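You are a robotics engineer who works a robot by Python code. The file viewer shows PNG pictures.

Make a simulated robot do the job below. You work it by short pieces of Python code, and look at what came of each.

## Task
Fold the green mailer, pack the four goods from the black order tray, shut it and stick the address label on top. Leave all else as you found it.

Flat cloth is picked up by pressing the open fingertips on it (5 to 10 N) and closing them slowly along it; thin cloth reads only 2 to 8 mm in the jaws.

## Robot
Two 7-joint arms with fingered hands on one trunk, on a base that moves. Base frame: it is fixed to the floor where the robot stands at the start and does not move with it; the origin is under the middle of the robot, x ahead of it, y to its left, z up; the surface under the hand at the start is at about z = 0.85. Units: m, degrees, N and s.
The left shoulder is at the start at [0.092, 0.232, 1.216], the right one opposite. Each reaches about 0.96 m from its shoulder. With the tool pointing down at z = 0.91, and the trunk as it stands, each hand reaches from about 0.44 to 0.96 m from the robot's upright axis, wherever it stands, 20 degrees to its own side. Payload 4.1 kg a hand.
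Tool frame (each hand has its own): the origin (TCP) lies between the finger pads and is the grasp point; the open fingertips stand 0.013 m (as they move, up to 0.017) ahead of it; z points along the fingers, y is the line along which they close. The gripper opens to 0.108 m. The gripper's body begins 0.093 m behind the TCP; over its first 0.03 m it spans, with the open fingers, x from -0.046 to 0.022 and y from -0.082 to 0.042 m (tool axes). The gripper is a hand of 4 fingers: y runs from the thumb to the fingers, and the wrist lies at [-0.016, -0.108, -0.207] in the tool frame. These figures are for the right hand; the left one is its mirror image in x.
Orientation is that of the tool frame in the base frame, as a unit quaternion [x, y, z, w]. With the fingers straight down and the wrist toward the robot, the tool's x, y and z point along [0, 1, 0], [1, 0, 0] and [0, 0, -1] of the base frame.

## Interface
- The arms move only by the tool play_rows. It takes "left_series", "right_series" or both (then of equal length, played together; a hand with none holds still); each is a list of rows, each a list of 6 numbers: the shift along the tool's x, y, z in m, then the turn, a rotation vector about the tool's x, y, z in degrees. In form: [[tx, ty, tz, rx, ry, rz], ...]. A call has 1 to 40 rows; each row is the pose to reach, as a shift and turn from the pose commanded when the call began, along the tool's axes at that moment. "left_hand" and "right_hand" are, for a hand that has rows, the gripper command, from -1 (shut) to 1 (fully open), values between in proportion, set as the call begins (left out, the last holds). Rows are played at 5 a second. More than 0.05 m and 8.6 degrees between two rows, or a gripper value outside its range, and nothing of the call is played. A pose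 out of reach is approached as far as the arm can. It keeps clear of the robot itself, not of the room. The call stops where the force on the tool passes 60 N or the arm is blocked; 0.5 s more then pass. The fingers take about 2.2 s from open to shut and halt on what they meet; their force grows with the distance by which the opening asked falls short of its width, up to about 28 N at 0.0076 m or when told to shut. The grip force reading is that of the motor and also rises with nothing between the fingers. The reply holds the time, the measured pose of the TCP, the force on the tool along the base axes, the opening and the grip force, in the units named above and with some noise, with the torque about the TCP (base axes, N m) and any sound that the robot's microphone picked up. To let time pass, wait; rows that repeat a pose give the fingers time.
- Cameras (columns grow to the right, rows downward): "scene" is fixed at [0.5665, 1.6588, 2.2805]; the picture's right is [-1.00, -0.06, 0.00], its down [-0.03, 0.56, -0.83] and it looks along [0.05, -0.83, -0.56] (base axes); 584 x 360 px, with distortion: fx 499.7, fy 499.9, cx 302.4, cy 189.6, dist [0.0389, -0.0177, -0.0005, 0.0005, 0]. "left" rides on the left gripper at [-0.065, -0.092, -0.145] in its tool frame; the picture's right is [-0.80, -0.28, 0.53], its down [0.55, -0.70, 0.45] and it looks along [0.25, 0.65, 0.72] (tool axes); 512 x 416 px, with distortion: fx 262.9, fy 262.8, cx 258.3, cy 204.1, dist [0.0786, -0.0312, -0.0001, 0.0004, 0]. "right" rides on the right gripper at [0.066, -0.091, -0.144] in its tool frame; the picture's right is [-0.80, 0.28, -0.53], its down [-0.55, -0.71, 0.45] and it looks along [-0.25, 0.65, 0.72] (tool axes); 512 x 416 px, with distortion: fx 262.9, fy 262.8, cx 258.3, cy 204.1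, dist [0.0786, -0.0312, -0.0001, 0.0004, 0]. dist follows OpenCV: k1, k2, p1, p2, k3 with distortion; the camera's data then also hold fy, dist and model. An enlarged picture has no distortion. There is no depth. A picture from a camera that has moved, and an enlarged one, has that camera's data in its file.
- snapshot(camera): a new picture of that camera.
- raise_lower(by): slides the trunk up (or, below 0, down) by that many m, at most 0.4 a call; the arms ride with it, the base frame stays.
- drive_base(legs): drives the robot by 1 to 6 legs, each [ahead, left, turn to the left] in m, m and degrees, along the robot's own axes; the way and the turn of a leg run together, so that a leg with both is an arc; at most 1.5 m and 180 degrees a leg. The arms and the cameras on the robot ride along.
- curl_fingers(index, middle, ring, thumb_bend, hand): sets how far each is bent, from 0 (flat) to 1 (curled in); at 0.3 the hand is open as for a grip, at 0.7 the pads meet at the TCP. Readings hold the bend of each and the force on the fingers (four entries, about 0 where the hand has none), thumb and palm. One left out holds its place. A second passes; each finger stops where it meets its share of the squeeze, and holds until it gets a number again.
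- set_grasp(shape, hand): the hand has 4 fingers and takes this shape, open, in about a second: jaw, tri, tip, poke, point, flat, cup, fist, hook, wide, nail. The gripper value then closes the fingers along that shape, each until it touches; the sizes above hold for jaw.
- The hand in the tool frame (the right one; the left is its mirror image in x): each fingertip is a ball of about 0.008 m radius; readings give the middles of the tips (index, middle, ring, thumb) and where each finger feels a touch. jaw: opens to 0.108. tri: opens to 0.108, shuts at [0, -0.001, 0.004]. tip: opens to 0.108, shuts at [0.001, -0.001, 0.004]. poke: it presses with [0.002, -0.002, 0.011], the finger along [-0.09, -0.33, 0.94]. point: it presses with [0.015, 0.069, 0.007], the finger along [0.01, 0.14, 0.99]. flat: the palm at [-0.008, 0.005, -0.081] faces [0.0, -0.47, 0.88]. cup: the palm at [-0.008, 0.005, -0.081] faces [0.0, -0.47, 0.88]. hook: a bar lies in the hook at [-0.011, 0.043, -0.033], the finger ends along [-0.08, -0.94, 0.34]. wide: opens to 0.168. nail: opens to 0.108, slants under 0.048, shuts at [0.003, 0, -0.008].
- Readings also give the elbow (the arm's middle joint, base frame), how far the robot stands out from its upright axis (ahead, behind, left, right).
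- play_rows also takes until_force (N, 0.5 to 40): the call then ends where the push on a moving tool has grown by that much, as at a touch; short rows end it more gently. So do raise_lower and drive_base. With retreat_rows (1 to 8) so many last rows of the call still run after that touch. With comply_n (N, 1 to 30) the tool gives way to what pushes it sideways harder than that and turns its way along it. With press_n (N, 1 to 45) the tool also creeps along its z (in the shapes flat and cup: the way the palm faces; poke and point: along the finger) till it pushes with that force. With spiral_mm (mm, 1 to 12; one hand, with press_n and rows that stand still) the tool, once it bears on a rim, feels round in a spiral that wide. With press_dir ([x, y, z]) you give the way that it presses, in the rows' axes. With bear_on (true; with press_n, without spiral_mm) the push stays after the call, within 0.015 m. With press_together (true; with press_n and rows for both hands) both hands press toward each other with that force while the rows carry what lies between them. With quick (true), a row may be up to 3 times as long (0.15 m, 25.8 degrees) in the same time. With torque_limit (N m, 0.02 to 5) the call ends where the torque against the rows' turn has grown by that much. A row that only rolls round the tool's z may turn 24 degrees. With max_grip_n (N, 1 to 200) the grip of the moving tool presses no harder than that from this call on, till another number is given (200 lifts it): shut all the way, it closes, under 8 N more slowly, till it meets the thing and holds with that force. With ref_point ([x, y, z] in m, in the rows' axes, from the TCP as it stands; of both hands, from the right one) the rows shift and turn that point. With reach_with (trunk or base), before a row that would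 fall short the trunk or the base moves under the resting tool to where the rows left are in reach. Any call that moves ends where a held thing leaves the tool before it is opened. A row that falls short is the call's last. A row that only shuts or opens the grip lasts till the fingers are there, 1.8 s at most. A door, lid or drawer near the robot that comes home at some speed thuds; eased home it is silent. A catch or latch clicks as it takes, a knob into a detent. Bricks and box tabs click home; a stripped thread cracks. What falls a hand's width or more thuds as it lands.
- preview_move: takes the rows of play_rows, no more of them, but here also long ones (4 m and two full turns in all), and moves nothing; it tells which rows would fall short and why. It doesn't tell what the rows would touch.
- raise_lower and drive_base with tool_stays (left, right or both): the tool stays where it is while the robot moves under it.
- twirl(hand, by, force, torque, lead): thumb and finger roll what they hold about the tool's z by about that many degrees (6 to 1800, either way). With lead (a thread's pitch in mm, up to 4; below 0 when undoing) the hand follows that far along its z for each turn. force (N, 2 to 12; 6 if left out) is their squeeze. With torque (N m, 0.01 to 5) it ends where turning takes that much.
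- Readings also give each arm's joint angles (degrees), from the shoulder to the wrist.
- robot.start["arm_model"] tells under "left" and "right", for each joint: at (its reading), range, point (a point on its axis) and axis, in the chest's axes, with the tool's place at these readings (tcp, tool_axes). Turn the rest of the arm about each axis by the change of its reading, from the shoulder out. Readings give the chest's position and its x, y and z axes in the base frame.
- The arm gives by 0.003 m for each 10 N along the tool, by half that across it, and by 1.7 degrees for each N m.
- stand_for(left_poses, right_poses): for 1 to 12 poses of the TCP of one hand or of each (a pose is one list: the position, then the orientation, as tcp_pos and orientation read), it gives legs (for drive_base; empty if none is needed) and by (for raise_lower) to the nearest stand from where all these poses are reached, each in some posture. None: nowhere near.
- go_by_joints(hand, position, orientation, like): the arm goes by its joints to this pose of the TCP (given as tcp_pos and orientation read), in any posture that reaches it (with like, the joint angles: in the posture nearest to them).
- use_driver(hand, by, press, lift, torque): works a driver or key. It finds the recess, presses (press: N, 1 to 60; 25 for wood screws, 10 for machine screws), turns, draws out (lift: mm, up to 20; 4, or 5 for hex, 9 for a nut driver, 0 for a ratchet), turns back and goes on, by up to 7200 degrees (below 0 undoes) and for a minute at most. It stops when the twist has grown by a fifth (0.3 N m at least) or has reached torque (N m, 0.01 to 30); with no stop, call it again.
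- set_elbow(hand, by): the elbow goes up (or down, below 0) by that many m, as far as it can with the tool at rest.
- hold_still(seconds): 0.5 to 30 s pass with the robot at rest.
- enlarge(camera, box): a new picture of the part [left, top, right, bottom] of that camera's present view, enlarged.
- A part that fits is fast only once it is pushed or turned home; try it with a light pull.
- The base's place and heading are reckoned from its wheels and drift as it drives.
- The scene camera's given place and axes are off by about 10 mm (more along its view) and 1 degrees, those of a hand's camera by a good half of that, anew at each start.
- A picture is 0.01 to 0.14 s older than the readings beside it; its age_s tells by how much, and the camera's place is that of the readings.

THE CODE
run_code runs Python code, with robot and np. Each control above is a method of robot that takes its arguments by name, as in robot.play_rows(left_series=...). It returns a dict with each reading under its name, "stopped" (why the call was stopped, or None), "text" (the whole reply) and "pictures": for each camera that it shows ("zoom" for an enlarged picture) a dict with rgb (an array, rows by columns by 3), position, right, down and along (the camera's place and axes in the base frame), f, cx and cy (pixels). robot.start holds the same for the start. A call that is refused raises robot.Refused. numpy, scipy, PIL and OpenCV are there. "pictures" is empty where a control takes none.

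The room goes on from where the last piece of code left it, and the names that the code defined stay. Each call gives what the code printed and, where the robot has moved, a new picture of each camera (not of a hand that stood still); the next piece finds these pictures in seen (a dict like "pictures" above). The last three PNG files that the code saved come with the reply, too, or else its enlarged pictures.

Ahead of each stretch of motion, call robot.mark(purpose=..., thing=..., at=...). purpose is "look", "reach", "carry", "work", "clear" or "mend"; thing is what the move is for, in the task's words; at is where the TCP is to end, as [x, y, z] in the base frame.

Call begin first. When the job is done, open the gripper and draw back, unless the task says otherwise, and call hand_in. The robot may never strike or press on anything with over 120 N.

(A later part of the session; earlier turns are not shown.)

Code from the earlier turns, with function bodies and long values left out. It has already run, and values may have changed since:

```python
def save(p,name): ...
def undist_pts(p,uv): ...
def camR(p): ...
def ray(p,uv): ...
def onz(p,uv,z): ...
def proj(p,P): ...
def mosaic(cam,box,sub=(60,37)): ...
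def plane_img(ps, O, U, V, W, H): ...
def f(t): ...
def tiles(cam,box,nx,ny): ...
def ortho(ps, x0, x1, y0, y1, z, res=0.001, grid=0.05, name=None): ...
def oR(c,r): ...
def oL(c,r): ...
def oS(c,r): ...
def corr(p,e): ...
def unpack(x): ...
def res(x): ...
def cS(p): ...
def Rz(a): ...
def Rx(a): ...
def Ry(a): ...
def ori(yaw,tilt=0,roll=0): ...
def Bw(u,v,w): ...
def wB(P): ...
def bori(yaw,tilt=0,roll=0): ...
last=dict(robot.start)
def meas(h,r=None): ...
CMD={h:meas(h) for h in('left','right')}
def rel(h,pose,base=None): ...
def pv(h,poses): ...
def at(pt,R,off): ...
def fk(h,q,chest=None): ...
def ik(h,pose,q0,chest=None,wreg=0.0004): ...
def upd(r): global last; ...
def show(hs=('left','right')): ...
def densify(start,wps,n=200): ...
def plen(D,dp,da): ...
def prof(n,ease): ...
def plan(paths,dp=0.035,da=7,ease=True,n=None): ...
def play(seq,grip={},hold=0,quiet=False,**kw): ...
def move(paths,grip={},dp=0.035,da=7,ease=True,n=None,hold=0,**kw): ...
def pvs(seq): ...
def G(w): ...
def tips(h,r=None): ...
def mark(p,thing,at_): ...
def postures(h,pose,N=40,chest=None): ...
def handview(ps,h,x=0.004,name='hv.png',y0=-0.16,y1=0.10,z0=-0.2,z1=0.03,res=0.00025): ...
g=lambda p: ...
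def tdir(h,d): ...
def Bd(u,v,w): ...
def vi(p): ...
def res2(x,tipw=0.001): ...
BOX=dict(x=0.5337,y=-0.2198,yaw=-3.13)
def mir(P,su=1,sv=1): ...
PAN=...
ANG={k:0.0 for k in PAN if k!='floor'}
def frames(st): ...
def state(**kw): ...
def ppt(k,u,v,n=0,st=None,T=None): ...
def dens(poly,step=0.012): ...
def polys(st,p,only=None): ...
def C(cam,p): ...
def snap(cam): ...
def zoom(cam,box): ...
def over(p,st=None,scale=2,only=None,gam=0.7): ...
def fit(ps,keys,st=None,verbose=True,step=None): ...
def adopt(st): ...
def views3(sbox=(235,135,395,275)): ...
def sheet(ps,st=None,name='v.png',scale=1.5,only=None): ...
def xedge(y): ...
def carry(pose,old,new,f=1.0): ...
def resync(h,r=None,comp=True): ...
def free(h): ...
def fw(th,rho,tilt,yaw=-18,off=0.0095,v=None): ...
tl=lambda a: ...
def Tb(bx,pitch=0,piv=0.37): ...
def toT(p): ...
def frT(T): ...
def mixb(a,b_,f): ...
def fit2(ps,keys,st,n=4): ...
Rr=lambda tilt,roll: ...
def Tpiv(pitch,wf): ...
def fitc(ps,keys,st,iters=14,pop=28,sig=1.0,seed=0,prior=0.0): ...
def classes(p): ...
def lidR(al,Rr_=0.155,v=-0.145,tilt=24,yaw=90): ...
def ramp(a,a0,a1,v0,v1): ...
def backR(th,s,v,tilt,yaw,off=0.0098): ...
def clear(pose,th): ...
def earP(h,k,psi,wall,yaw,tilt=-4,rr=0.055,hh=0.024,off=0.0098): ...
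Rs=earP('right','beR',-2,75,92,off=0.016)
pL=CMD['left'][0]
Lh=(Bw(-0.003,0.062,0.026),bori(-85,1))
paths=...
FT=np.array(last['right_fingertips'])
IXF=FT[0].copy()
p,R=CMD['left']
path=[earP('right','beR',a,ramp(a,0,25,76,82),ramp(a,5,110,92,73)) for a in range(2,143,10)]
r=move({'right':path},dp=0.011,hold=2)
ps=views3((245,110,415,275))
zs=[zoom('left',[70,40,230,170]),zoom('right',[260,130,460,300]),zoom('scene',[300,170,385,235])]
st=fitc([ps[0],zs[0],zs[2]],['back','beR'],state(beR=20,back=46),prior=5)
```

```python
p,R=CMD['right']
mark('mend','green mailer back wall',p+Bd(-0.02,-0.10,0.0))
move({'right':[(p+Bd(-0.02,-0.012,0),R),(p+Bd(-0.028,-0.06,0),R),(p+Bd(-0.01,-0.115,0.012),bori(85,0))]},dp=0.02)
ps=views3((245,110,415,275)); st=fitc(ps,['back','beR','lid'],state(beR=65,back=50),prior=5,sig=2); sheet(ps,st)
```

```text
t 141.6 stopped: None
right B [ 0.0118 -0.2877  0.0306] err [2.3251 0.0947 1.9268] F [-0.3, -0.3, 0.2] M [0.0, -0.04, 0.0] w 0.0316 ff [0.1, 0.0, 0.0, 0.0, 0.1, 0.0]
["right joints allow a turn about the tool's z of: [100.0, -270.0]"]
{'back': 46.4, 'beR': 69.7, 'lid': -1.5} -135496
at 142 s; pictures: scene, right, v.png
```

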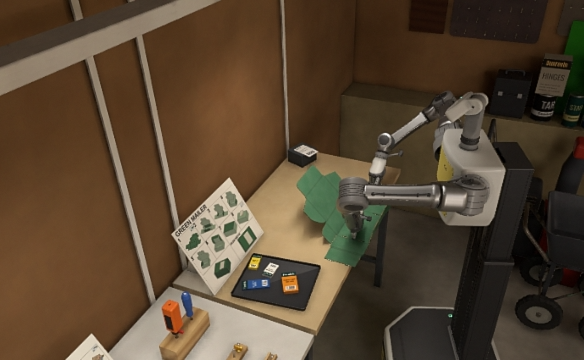

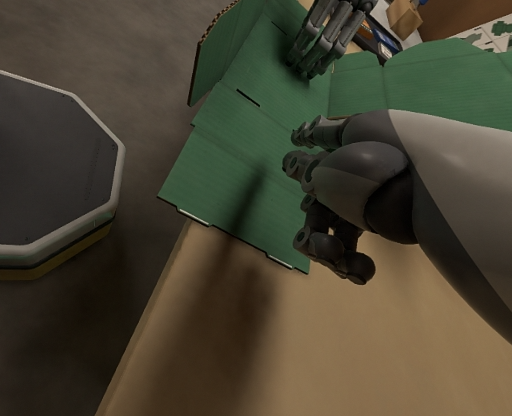

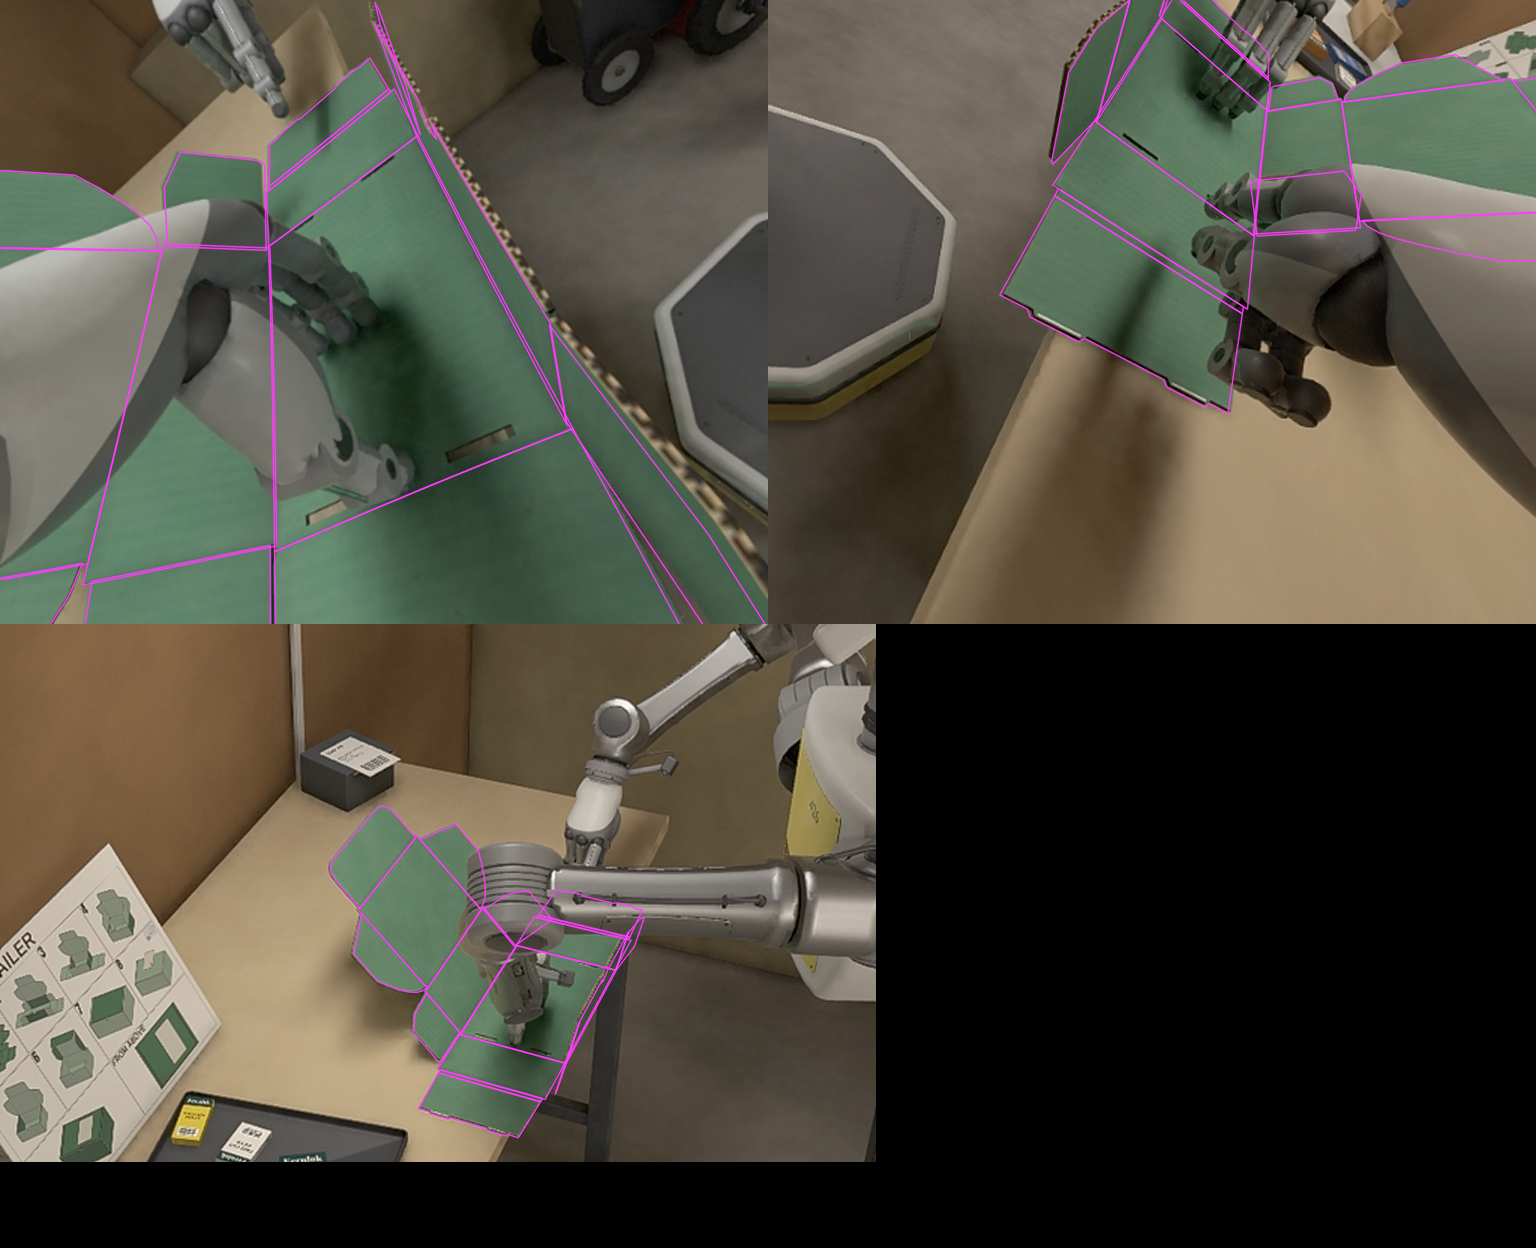

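```python
st.update(lid=0,back=45.5,beR=68); adopt(st); free('right')
pre=[at(Bw(0.06,-0.215,0.065),bori(88,8),IXF),at(Bw(0.17,-0.21,0.075),bori(92,16),IXF),lidR(33,0.152,-0.18,20,95),lidR(35,0.152,-0.14,20,97)]
sw=[lidR(a,0.153,-0.135,20,97) for a in range(41,90,6)]
print(pvs(plan({'right':pre+sw})))
mark('mend','green mailer back wall',sw[-1][0])
r=move({'right':pre+sw},dp=0.024,da=6,hold=2); print(r.get('right_touch'),r.get('right_mean force'))
ps=views3((245,110,415,275)); s1=fitc(ps,['back','beR'],state(back=88),prior=5,sig=2)
back=[lidR(80,0.153,-0.135,20,97),lidR(70,0.153,-0.14,20,97),lidR(62,0.15,-0.16,18,95),lidR(58,0.14,-0.205,14,92)]
mark('clear','green mailer back wall',back[-1][0])
r=move({'right':back},dp=0.02)
ps=views3((245,110,415,275)); st=fitc(ps,['back','beR'],state(back=68),prior=5,sig=2.5); sheet(ps,st)
```

```text
right book reset
['every row is in reach']
t 146.3 stopped: None
right B [ 0.099  -0.2209  0.0983] err [-2.1429  0.0072 -1.604 ] F [0.4, 0.3, -0.4] M [-0.01, -0.01, -0.02] w 0.0304 ff [0.4, 0.0, 0.0, 0.1, 0.0, 0.0]
["right joints allow a turn about the tool's z of: [190.0, -280.0]"]
[[0.0171, 0.1057, -0.0179], None, None, None] [0.3, -0.45, -0.01]
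{'back': 89.3, 'beR': 61.9} -140627
t 148.2 stopped: None
right B [ 0.1641 -0.2979  0.0738] err [-1.3756 -0.4025 -1.2721] F [-0.3, -0.6, -0.7] M [0.0, -0.02, 0.0] w 0.0315 ff [0.1, 0.0, 0.0, 0.0, 0.0, 0.0]
["right joints allow a turn about the tool's z of: [70.0, -270.0]"]
{'back': 72.0, 'beR': 60.1} -128090
at 148 s; pictures: scene, right, left, v.png
```

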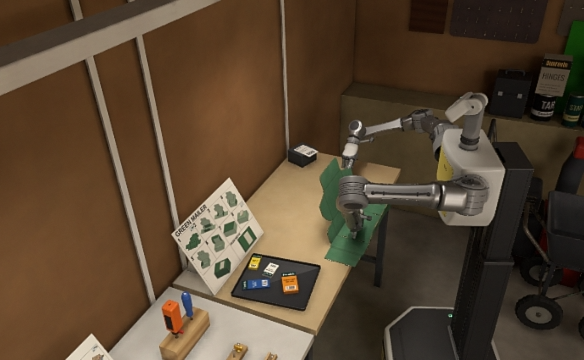

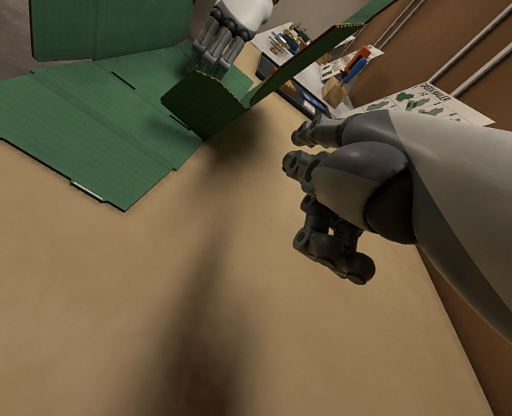

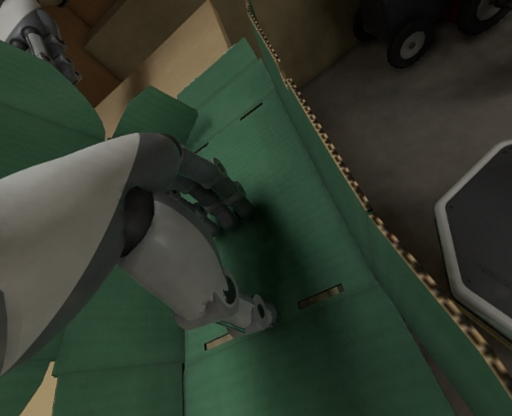

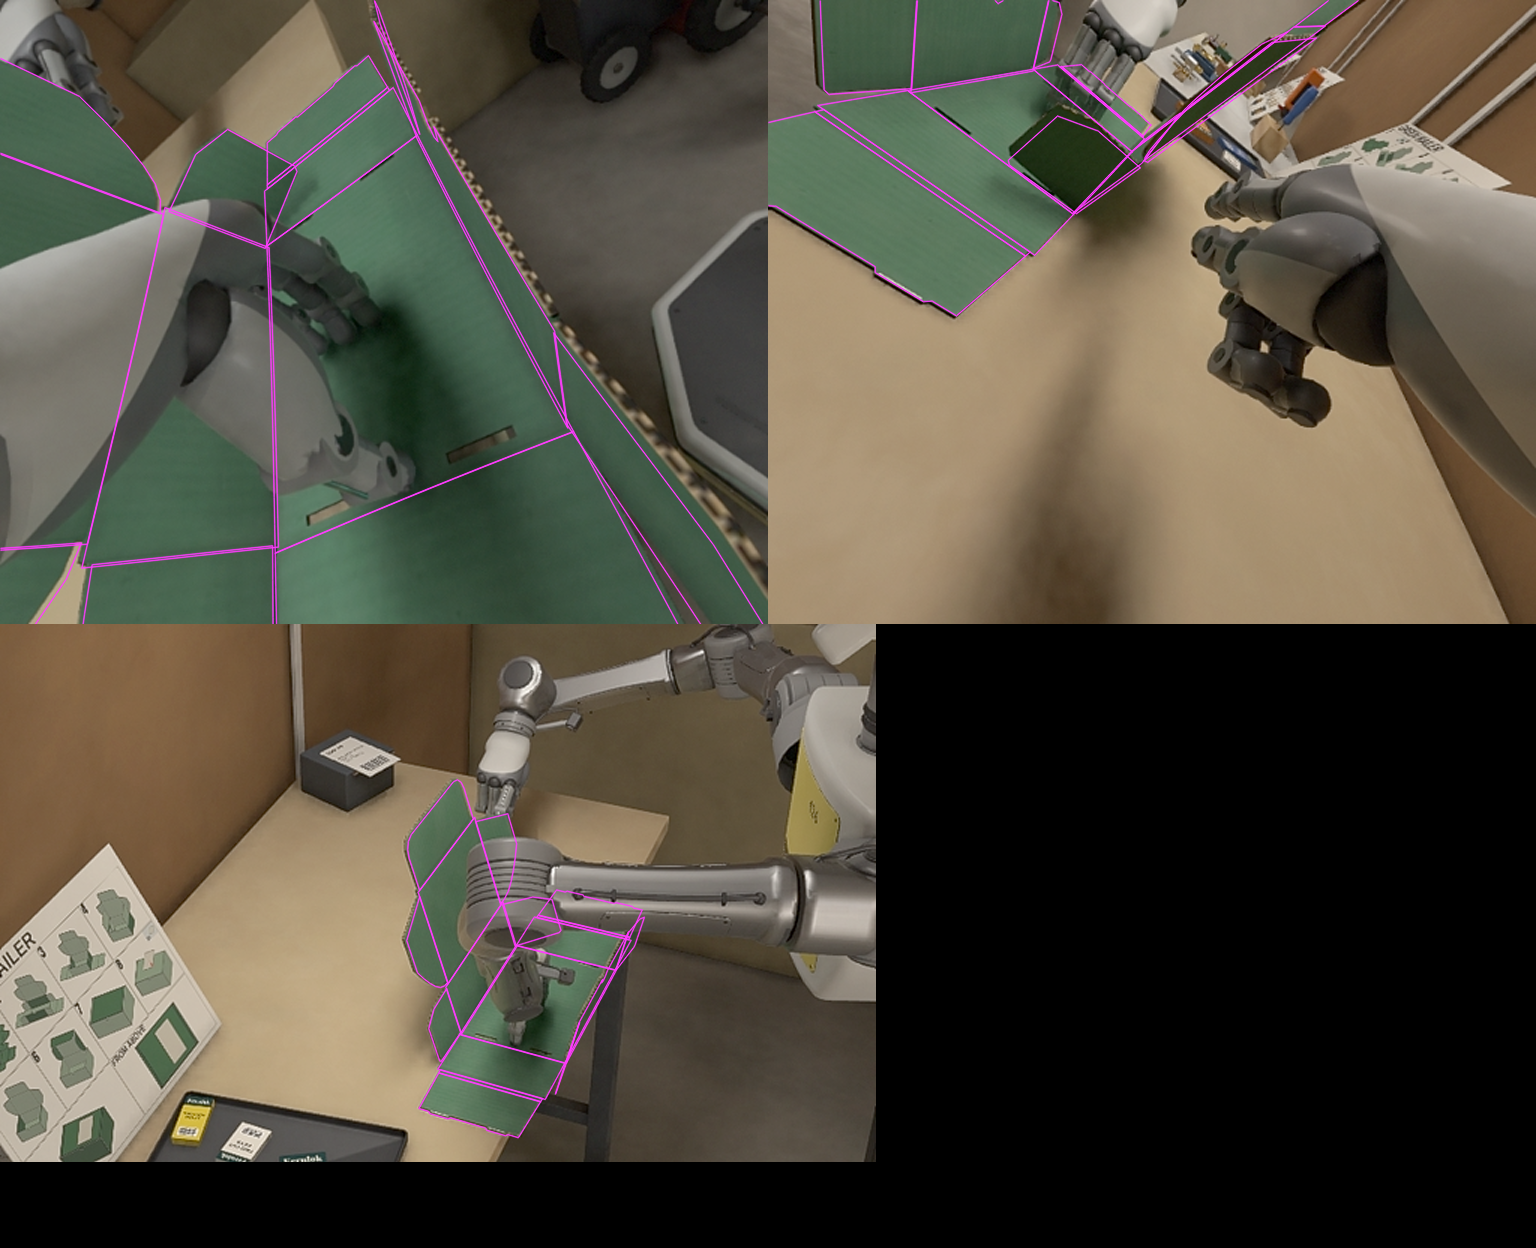

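```python
import inspect
adopt(st)
print(ANG, BOX)
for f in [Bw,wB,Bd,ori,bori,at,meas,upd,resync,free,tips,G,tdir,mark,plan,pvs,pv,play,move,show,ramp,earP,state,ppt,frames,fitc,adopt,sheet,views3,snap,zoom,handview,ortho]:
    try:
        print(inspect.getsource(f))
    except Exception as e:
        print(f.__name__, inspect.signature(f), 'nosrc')
```

```text
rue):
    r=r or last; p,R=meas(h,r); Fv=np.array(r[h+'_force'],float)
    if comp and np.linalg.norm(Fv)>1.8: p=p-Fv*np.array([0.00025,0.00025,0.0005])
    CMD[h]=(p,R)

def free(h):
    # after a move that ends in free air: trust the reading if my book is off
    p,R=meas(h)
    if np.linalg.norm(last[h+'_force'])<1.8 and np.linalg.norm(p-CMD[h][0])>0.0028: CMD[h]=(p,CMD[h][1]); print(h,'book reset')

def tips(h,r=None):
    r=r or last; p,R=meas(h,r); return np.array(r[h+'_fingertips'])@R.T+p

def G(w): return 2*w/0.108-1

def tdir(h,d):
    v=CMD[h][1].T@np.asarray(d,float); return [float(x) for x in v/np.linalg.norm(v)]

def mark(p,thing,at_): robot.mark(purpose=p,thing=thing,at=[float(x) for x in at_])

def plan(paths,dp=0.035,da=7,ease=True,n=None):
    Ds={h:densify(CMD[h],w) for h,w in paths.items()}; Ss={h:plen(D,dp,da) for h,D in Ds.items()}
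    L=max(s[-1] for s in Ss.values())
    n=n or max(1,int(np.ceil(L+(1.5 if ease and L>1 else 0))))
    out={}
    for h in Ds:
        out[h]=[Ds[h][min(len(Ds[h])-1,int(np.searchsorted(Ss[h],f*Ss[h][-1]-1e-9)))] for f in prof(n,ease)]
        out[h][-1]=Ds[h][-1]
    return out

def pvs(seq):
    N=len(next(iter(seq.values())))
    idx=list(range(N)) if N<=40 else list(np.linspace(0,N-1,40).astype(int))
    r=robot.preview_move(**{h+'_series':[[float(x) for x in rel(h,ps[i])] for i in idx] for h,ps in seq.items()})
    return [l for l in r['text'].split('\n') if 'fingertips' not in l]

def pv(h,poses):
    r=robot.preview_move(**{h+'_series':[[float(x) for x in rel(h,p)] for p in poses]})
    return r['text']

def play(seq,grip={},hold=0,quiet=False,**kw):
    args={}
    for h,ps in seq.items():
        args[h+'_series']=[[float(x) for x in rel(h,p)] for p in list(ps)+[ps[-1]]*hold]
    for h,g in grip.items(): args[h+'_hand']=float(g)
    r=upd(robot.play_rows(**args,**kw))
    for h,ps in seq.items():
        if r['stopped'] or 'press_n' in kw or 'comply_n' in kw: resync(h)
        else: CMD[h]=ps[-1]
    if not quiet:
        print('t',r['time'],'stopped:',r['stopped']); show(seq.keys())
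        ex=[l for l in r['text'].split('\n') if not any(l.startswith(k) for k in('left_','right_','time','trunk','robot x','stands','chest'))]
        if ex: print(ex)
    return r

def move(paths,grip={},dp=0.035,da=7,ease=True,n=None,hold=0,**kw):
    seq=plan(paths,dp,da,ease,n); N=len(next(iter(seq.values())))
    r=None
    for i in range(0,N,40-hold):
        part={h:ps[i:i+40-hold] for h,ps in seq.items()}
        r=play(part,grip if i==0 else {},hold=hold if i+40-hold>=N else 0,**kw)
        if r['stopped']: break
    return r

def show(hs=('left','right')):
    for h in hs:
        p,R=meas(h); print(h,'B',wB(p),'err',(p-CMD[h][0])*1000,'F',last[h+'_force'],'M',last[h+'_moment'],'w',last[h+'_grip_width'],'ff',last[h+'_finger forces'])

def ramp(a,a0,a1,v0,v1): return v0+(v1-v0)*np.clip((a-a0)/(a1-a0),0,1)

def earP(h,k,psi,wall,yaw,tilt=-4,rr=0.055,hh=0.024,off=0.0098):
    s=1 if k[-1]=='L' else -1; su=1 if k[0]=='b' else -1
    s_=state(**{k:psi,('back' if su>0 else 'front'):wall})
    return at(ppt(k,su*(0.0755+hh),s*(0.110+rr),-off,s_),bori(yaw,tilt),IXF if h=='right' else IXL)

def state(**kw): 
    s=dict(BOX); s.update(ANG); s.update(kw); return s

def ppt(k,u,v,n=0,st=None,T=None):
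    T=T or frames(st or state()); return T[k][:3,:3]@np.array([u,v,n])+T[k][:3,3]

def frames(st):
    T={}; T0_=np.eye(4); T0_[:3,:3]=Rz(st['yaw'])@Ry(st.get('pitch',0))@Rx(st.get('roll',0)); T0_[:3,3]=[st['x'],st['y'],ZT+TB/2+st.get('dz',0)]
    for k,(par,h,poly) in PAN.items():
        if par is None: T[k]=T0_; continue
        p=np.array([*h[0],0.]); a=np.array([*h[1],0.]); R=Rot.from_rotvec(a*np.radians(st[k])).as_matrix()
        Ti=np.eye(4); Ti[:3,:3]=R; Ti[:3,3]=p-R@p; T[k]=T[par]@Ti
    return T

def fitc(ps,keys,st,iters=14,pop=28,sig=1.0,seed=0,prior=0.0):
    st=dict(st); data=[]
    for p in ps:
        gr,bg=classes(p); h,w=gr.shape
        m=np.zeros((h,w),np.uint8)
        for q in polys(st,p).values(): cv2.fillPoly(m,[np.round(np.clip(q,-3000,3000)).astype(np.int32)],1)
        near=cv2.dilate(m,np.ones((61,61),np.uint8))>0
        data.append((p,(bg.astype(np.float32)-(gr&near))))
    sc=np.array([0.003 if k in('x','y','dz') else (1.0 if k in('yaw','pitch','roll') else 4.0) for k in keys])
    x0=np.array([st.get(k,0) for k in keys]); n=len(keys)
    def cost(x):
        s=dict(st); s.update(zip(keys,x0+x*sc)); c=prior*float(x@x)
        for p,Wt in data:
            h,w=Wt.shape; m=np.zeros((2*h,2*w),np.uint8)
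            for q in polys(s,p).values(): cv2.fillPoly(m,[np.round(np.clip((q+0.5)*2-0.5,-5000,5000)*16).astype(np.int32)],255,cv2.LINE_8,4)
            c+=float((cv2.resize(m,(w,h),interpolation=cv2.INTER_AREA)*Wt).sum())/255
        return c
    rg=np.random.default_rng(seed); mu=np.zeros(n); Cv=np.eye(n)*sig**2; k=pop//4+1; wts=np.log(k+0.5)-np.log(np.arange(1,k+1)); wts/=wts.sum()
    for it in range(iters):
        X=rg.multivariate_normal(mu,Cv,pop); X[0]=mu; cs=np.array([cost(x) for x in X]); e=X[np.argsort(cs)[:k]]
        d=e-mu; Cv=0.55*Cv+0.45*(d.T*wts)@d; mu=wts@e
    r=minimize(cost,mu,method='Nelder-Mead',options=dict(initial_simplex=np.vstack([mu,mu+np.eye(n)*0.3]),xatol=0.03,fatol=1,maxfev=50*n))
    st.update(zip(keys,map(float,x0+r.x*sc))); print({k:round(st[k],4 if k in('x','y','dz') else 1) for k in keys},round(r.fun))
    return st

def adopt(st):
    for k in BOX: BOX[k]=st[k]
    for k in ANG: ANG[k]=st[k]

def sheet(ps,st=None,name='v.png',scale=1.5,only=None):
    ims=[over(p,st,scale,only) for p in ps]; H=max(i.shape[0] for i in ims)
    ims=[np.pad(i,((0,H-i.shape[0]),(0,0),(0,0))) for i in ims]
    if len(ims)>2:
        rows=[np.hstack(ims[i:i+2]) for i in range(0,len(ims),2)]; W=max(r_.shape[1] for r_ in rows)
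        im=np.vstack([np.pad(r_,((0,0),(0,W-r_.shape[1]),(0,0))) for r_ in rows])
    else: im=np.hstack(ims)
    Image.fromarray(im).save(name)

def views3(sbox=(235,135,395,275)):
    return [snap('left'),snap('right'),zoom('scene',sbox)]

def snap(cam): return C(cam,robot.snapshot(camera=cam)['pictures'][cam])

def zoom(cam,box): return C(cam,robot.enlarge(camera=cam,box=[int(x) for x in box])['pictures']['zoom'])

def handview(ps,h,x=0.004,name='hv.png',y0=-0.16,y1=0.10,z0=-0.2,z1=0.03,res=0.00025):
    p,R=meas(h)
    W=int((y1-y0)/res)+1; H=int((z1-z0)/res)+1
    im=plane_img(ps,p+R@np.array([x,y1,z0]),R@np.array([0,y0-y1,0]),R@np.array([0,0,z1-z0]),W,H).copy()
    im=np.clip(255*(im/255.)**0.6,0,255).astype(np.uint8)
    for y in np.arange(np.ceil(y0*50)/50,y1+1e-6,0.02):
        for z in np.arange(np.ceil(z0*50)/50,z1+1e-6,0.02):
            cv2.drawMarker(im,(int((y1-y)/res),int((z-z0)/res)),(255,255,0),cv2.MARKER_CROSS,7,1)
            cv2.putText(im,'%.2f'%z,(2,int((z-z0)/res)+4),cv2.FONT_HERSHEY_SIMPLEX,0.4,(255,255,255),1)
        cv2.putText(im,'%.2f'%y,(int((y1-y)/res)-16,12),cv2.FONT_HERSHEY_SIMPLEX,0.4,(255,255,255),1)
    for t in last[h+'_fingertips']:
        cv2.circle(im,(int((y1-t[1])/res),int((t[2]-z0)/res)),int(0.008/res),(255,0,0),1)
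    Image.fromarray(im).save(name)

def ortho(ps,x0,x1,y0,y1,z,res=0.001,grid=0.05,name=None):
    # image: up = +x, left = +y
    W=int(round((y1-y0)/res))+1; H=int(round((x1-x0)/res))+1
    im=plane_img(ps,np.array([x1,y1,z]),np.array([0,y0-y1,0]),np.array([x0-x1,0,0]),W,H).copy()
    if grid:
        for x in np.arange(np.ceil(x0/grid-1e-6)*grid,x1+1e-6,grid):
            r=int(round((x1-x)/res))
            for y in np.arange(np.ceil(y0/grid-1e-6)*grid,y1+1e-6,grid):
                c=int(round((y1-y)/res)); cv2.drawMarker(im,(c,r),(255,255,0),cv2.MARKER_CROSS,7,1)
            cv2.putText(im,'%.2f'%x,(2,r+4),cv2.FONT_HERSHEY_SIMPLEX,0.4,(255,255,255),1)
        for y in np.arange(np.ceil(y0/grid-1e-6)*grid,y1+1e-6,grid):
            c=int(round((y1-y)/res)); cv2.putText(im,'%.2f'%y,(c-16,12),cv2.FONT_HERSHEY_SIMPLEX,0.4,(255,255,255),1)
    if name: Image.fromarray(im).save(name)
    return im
at 148 s; pictures: none, as the robot has not moved
```

```python
print(ANG, BOX)
for k,v in PAN.items(): print(k,v[0],v[1],np.round(np.array(v[2]),4).tolist())
ps=views3((245,110,415,275)); sheet(ps,False,'v.png')
```

```text
{'front': 79.62107472555559, 'back': 71.98731643964233, 'lid': 0, 'tuck': 0.0, 'feL': -6, 'beL': -1.5, 'duL': 2.7029831456736337, 'outL': 0.0, 'spL': 0.0, 'inL': 0.0, 'feR': -6, 'beR': 60.09613364876, 'duR': 14.78562050627488, 'outR': 0.0, 'spR': 0.0, 'inR': 0.0} {'x': 0.41056233915274903, 'y': -0.1808085585714054, 'yaw': -21.934891518010208}
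floor None None [[-0.0755, -0.113], [0.0755, -0.113], [0.0755, 0.113], [-0.0755, 0.113]]
front floor ((-0.0755, 0), (0, 1)) [[-0.0755, -0.1108], [-0.0755, 0.1108], [-0.1526, 0.1108], [-0.1526, 0.011], [-0.144, 0.008], [-0.1415, 0.0], [-0.144, -0.008], [-0.1526, -0.011], [-0.1526, -0.1108]]
back floor ((0.0755, 0), (0, -1)) [[0.0755, -0.1108], [0.0755, 0.1108], [0.1535, 0.1108], [0.1535, -0.1108]]
lid back ((0.1535, 0), (0, -1)) [[0.1535, -0.103], [0.1535, 0.103], [0.2987, 0.103], [0.2987, -0.103]]
tuck lid ((0.2987, 0), (0, -1)) [[0.2987, -0.098], [0.2987, 0.098], [0.348, 0.098], [0.359, 0.095], [0.367, 0.087], [0.3705, 0.075], [0.3705, -0.075], [0.367, -0.087], [0.359, -0.095], [0.348, -0.098]]
feL front ((0, 0.11), (1, 0)) [[-0.0785, 0.11], [-0.0785, 0.1778], [-0.0815, 0.1808], [-0.1345, 0.1808], [-0.1475, 0.155], [-0.1505, 0.11]]
beL back ((0, 0.11), (1, 0)) [[0.0785, 0.11], [0.0785, 0.1778], [0.0815, 0.1808], [0.1345, 0.1808], [0.1475, 0.155], [0.1505, 0.11]]
duL lid ((0, 0.1025), (1, 0)) [[0.1555, 0.1025], [0.1575, 0.114], [0.163, 0.126], [0.1725, 0.1375], [0.185, 0.149], [0.2, 0.1605], [0.2167, 0.1717], [0.2669, 0.1716], [0.292, 0.1025]]
outL floor ((0, 0.113), (1, 0)) [[-0.0755, 0.113], [0.0755, 0.113], [0.0755, 0.1928], [-0.0755, 0.1928]]
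spL outL ((0, 0.1928), (1, 0)) [[-0.0718, 0.1928], [0.0718, 0.1928], [0.0715, 0.1995], [-0.0715, 0.1995]]
inL spL ((0, 0.1995), (1, 0)) [[-0.0715, 0.1995], [0.0715, 0.1995], [0.0683, 0.2753], [0.0545, 0.2753], [0.052, 0.2785], [0.0265, 0.2785], [0.024, 0.2753], [-0.024, 0.2753], [-0.0265, 0.2785], [-0.052, 0.2785], [-0.0545, 0.2753], [-0.0683, 0.2753]]
feR front ((0, -0.11), (-1, 0)) [[-0.0785, -0.11], [-0.0785, -0.1778], [-0.0815, -0.1808], [-0.1345, -0.1808], [-0.1475, -0.155], [-0.1505, -0.11]]
beR back ((0, -0.11), (-1, 0)) [[0.0785, -0.11], [0.0785, -0.1778], [0.0815, -0.1808], [0.1345, -0.1808], [0.1475, -0.155], [0.1505, -0.11]]
duR lid ((0, -0.1025), (-1, 0)) [[0.1555, -0.1025], [0.1575, -0.114], [0.163, -0.126], [0.1725, -0.1375], [0.185, -0.149], [0.2, -0.1605], [0.2167, -0.1717], [0.2669, -0.1716], [0.292, -0.1025]]
outR floor ((0, -0.113), (-1, 0)) [[-0.0755, -0.113], [0.0755, -0.113], [0.0755, -0.1928], [-0.0755, -0.1928]]
spR outR ((0, -0.1928), (-1, 0)) [[-0.0718, -0.1928], [0.0718, -0.1928], [0.0715, -0.1995], [-0.0715, -0.1995]]
inR spR ((0, -0.1995), (-1, 0)) [[-0.0715, -0.1995], [0.0715, -0.1995], [0.0683, -0.2753], [0.0545, -0.2753], [0.052, -0.2785], [0.0265, -0.2785], [0.024, -0.2753], [-0.024, -0.2753], [-0.0265, -0.2785], [-0.052, -0.2785], [-0.0545, -0.2753], [-0.0683, -0.2753]]
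at 148 s; pictures: v.png
```

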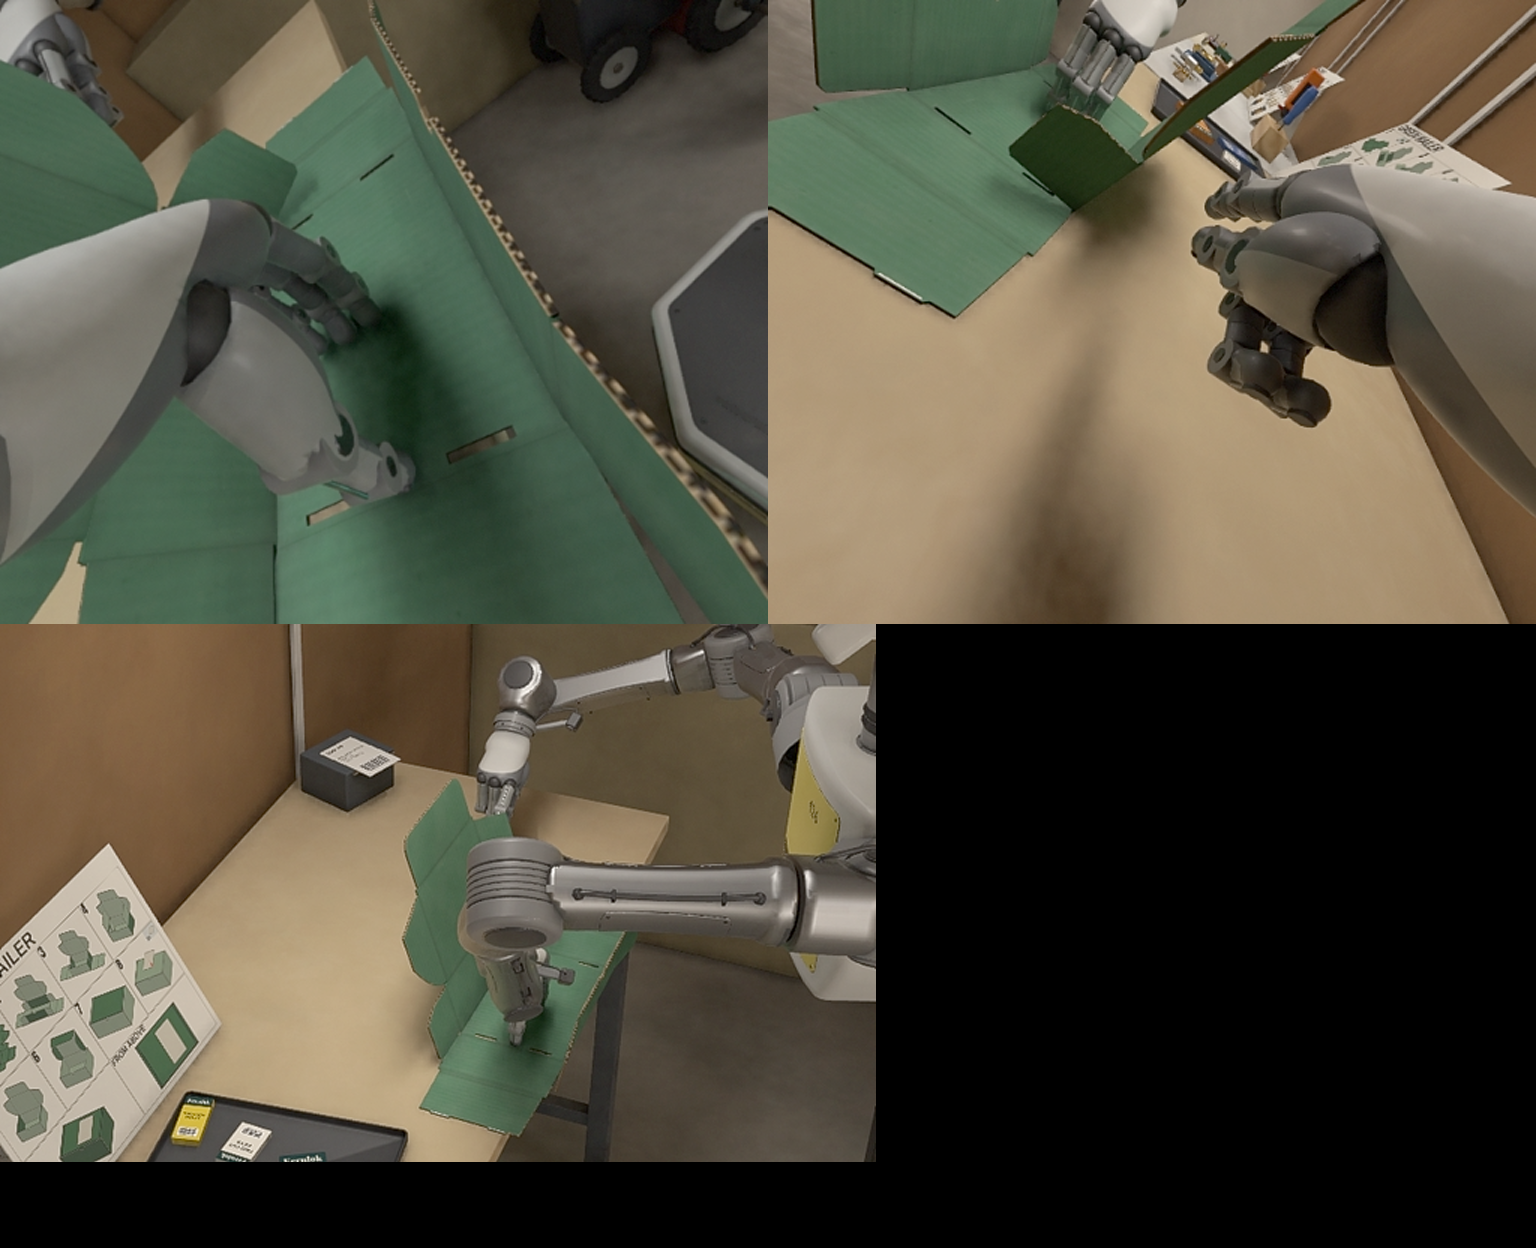

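```python
sheet(ps,None,'v.png')
print(last['text'])
show()
for h in ('left','right'): print(h,np.round([wB(t) for t in tips(h)],4))
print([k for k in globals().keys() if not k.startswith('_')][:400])
```

```text
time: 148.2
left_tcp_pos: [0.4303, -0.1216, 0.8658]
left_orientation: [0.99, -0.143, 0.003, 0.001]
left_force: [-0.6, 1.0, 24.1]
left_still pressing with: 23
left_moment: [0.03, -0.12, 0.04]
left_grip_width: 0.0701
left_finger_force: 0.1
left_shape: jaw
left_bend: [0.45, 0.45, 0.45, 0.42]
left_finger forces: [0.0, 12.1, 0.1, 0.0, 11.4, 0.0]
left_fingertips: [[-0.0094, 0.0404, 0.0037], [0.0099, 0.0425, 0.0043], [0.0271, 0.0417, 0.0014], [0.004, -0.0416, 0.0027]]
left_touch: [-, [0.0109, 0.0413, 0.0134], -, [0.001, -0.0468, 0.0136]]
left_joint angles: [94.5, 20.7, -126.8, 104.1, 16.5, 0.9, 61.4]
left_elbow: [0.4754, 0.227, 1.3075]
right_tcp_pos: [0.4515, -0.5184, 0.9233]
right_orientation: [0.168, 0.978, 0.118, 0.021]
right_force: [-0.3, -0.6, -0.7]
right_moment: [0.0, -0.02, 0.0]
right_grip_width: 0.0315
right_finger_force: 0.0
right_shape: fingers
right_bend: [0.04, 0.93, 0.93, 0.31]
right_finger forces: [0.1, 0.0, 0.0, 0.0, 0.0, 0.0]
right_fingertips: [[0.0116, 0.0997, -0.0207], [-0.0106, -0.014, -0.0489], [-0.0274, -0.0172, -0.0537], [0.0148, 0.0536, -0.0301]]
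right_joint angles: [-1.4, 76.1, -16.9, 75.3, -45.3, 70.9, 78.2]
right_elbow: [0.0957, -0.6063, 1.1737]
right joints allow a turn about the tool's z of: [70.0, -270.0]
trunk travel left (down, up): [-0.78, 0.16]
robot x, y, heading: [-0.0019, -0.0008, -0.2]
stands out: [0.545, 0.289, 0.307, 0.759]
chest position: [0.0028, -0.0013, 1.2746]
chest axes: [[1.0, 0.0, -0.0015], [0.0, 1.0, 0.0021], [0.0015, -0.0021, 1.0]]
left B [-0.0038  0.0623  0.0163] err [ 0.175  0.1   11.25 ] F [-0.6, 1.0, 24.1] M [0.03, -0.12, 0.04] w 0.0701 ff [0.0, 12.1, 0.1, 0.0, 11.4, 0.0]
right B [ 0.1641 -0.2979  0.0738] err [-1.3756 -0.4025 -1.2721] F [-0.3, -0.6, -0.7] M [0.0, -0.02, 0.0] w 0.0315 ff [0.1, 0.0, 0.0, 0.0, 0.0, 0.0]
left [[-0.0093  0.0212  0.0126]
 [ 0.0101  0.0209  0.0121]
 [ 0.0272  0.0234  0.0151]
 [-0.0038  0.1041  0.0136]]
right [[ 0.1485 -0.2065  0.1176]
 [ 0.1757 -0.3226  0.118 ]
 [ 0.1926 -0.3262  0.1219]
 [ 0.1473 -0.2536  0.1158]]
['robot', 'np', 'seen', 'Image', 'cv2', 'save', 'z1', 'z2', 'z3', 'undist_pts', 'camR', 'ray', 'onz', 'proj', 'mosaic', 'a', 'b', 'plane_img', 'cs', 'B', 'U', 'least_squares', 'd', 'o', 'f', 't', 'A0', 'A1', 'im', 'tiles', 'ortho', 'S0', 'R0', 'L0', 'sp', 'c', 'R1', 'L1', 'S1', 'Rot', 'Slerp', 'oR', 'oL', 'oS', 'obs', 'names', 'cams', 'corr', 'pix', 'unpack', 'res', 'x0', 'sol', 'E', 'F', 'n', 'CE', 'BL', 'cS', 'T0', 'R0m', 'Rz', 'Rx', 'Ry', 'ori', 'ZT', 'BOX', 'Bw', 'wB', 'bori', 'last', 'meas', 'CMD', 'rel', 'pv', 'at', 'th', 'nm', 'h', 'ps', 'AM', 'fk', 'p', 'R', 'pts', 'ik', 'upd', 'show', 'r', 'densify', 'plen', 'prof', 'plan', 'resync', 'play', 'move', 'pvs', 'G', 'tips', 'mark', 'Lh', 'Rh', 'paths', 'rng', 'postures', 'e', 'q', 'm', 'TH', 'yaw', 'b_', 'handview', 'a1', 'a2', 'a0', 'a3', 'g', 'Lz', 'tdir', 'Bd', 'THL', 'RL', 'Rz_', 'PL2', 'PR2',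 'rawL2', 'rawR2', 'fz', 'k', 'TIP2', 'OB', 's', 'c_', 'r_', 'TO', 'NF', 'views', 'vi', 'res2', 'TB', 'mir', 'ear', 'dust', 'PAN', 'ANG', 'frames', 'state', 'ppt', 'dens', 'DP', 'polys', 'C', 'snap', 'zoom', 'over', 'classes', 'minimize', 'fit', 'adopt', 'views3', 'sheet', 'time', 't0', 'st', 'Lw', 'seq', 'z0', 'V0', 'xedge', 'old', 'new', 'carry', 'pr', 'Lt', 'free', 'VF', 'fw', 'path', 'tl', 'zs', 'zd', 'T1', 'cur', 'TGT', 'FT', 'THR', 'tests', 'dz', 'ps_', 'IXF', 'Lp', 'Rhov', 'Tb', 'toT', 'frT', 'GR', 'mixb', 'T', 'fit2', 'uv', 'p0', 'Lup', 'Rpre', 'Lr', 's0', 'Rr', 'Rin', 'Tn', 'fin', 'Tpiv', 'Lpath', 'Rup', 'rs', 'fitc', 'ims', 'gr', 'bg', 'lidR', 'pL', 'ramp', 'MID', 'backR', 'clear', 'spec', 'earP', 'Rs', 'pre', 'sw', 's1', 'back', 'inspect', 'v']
at 148 s; pictures: v.png
```

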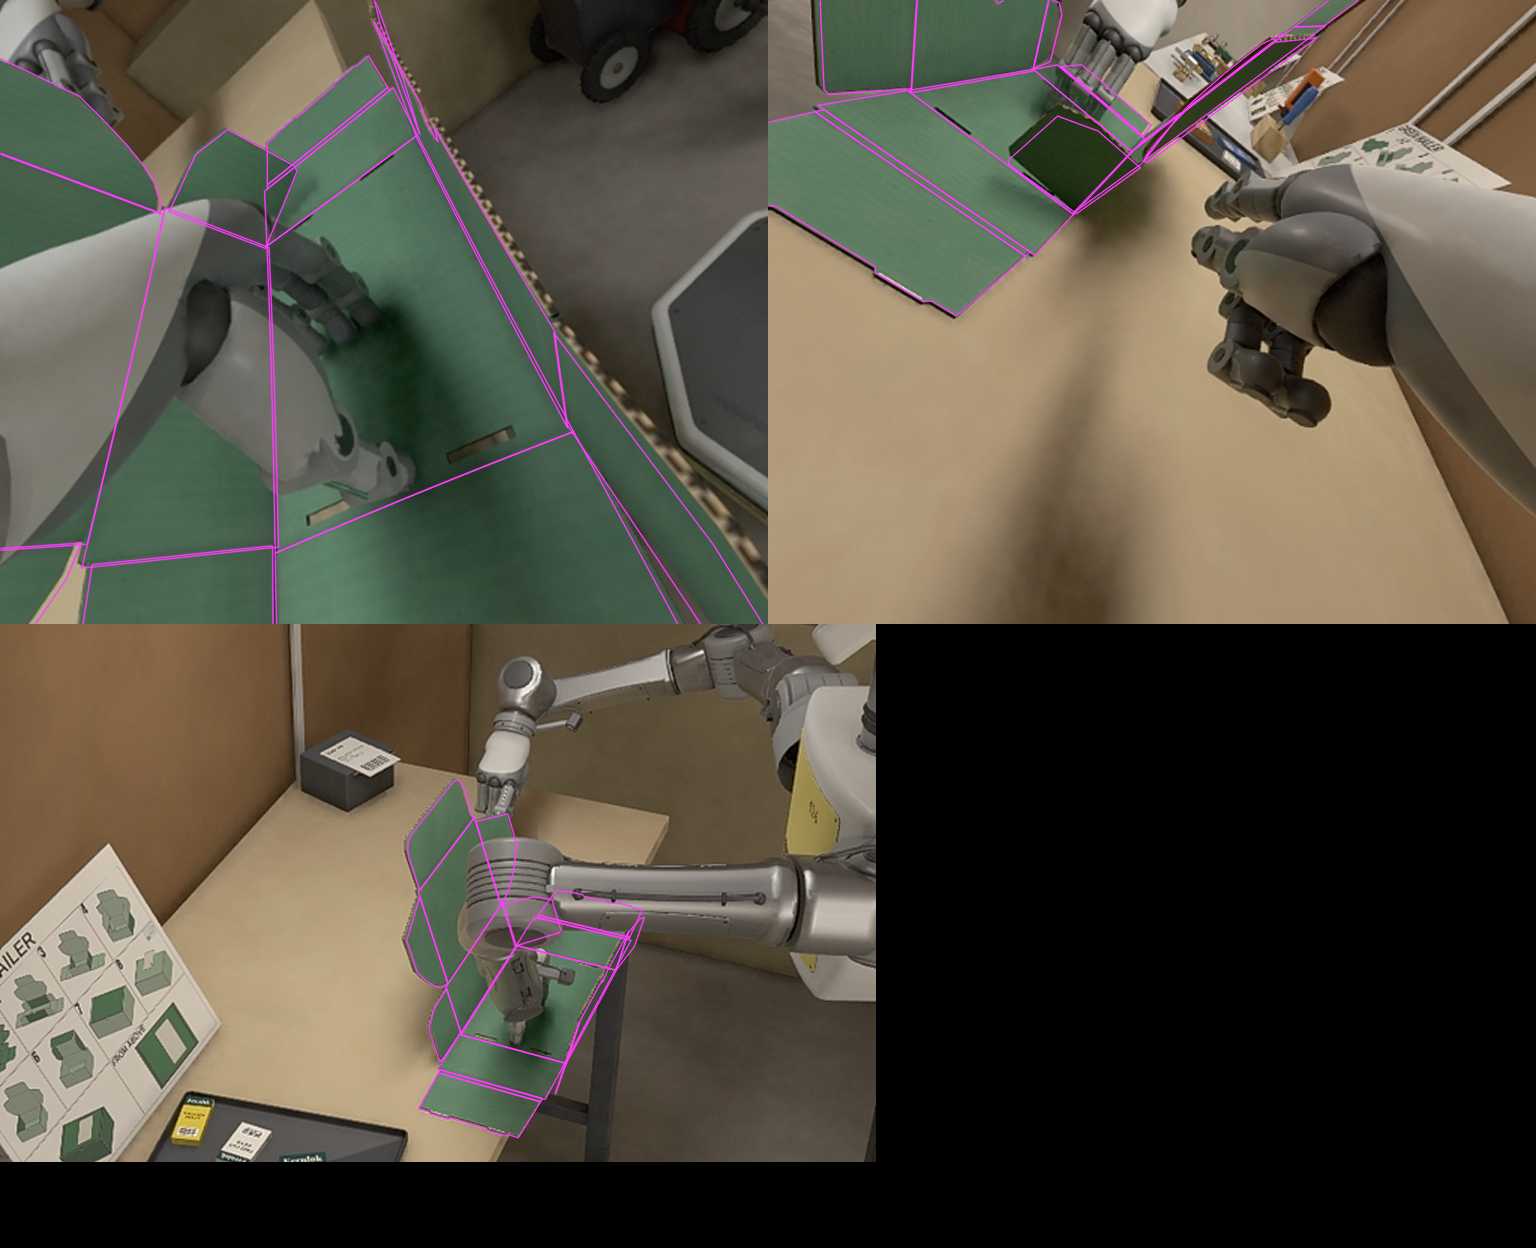

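```python
print(IXF)
def ixp(u,v,w,yaw,tilt,h='right'): return at(Bw(u,v,w),bori(yaw,tilt),IXF if h=='right' else IXL)
IXL=np.array(IXF)*[-1,1,1]
def tipB(pose,off=None): return np.round(wB(pose[0]+pose[1]@np.array(IXF if off is None else off)),4)
pre=[ixp(0.09,-0.205,0.075,92,12),ixp(0.052,-0.172,0.047,90,12)]
arc=[earP('right','beR',a,75,ramp(a,60,146,88,72),tilt=12,rr=0.056,hh=0.031) for a in (60,75,90,105,120,135,146)]
for p in pre+arc: print(tipB(p),np.round(wB(p[0]),3))
print(pvs(plan({'right':pre+arc},dp=0.02)))
fa=[earP('right','feR',a,80,ramp(a,0,146,72,100),tilt=12,rr=0.056,hh=0.031) for a in (-25,0,20,40,60,75,90,105,120,135,146)]
for p in fa: print(tipB(p),np.round(wB(p[0]),3))
print(pv('right',[ixp(0,-0.22,0.06,80,12),ixp(-0.10,-0.21,0.05,72,12)]+fa))
```

```text
[ 0.0123  0.1006 -0.0213]
[ 0.09  -0.205  0.075] [ 0.106 -0.298  0.033]
[ 0.052 -0.172  0.047] [ 0.064 -0.266  0.005]
[ 0.0414 -0.1465  0.0426] [ 0.05  -0.241  0.001]
[ 0.0337 -0.134   0.0446] [ 0.038 -0.229  0.003]
[ 0.0294 -0.1198  0.0458] [ 0.029 -0.215  0.004]
[ 0.0288 -0.105   0.046 ] [ 0.024 -0.2    0.004]
[ 0.0319 -0.0905  0.0451] [ 0.023 -0.185  0.003]
[ 0.0386 -0.0773  0.0433] [ 0.025 -0.171  0.002]
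[ 0.0454 -0.0691  0.0415] [ 0.028 -0.162 -0.   ]
['every row is in reach']
[-0.1129 -0.1566  0.0262] [-0.13  -0.25  -0.016]
[-0.0905 -0.166   0.0302] [-0.108 -0.259 -0.012]
[-0.0711 -0.166   0.0336] [-0.082 -0.26  -0.008]
[-0.0528 -0.1592  0.0368] [-0.058 -0.254 -0.005]
[-0.0379 -0.1465  0.0394] [-0.036 -0.241 -0.002]
[-0.0301 -0.134   0.0408] [-0.024 -0.229 -0.001]
[-0.0257 -0.1198  0.0416] [-0.015 -0.214 -0.   ]
[-0.0251 -0.105   0.0417] [-0.009 -0.198 -0.   ]
[-0.0283 -0.0905  0.0412] [-0.008 -0.183 -0.001]
[-0.0351 -0.0773  0.04  ] [-0.01  -0.169 -0.002]
[-0.042  -0.0691  0.0387] [-0.014 -0.159 -0.003]
every row is in reach
right fingertips at the last pose, as now bent (base frame): [[0.344, -0.231, 0.886], [0.343, -0.35, 0.89], [0.358, -0.357, 0.894], [0.332, -0.276, 0.885]]
at 148 s; pictures: scene
```

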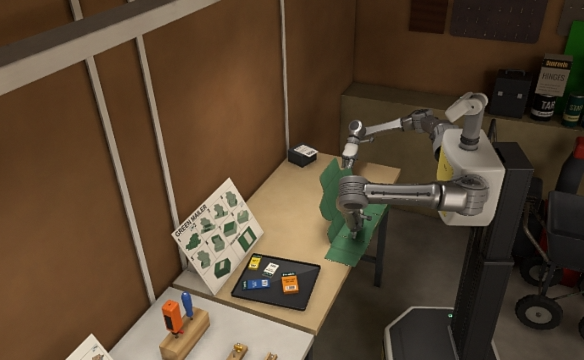

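```python
TL=9
pre=[ixp(0.09,-0.205,0.078,92,TL),ixp(0.052,-0.172,0.049,90,TL)]
arc=[earP('right','beR',a,75,ramp(a,60,146,88,72),tilt=TL,rr=0.056,hh=0.031) for a in (60,75,90,105,120,133,143)]
mark('work','right back ear of the mailer',arc[-1][0])
r=move({'right':pre+arc},dp=0.02)
print(last['right_fingertips'],last['right_touch'],last['right_bend'])
ps=views3((245,110,415,275))
st=fitc(ps,['back','beR'],state(beR=135,back=65),prior=3,sig=2)
sheet(ps,st,'v.png')
```

```text
t 151.5 stopped: None
right B [ 0.0251 -0.1681  0.0035] err [-1.7278 -1.0204 -1.7669] F [-0.6, -0.4, 0.5] M [0.05, -0.02, -0.01] w 0.0321 ff [0.4, 0.1, 0.0, 0.0, 0.1, 0.0]
["right joints allow a turn about the tool's z of: [10.0, -270.0]"]
[[0.0126, 0.1, -0.0233], [-0.0106, -0.014, -0.0489], [-0.0274, -0.0172, -0.0537], [0.0148, 0.0536, -0.0301]] [[0.0081, 0.1095, -0.0202], None, None, None] [0.03, 0.93, 0.93, 0.31]
{'back': 65.3, 'beR': 135.0} -191606
at 152 s; pictures: scene, right, v.png
```

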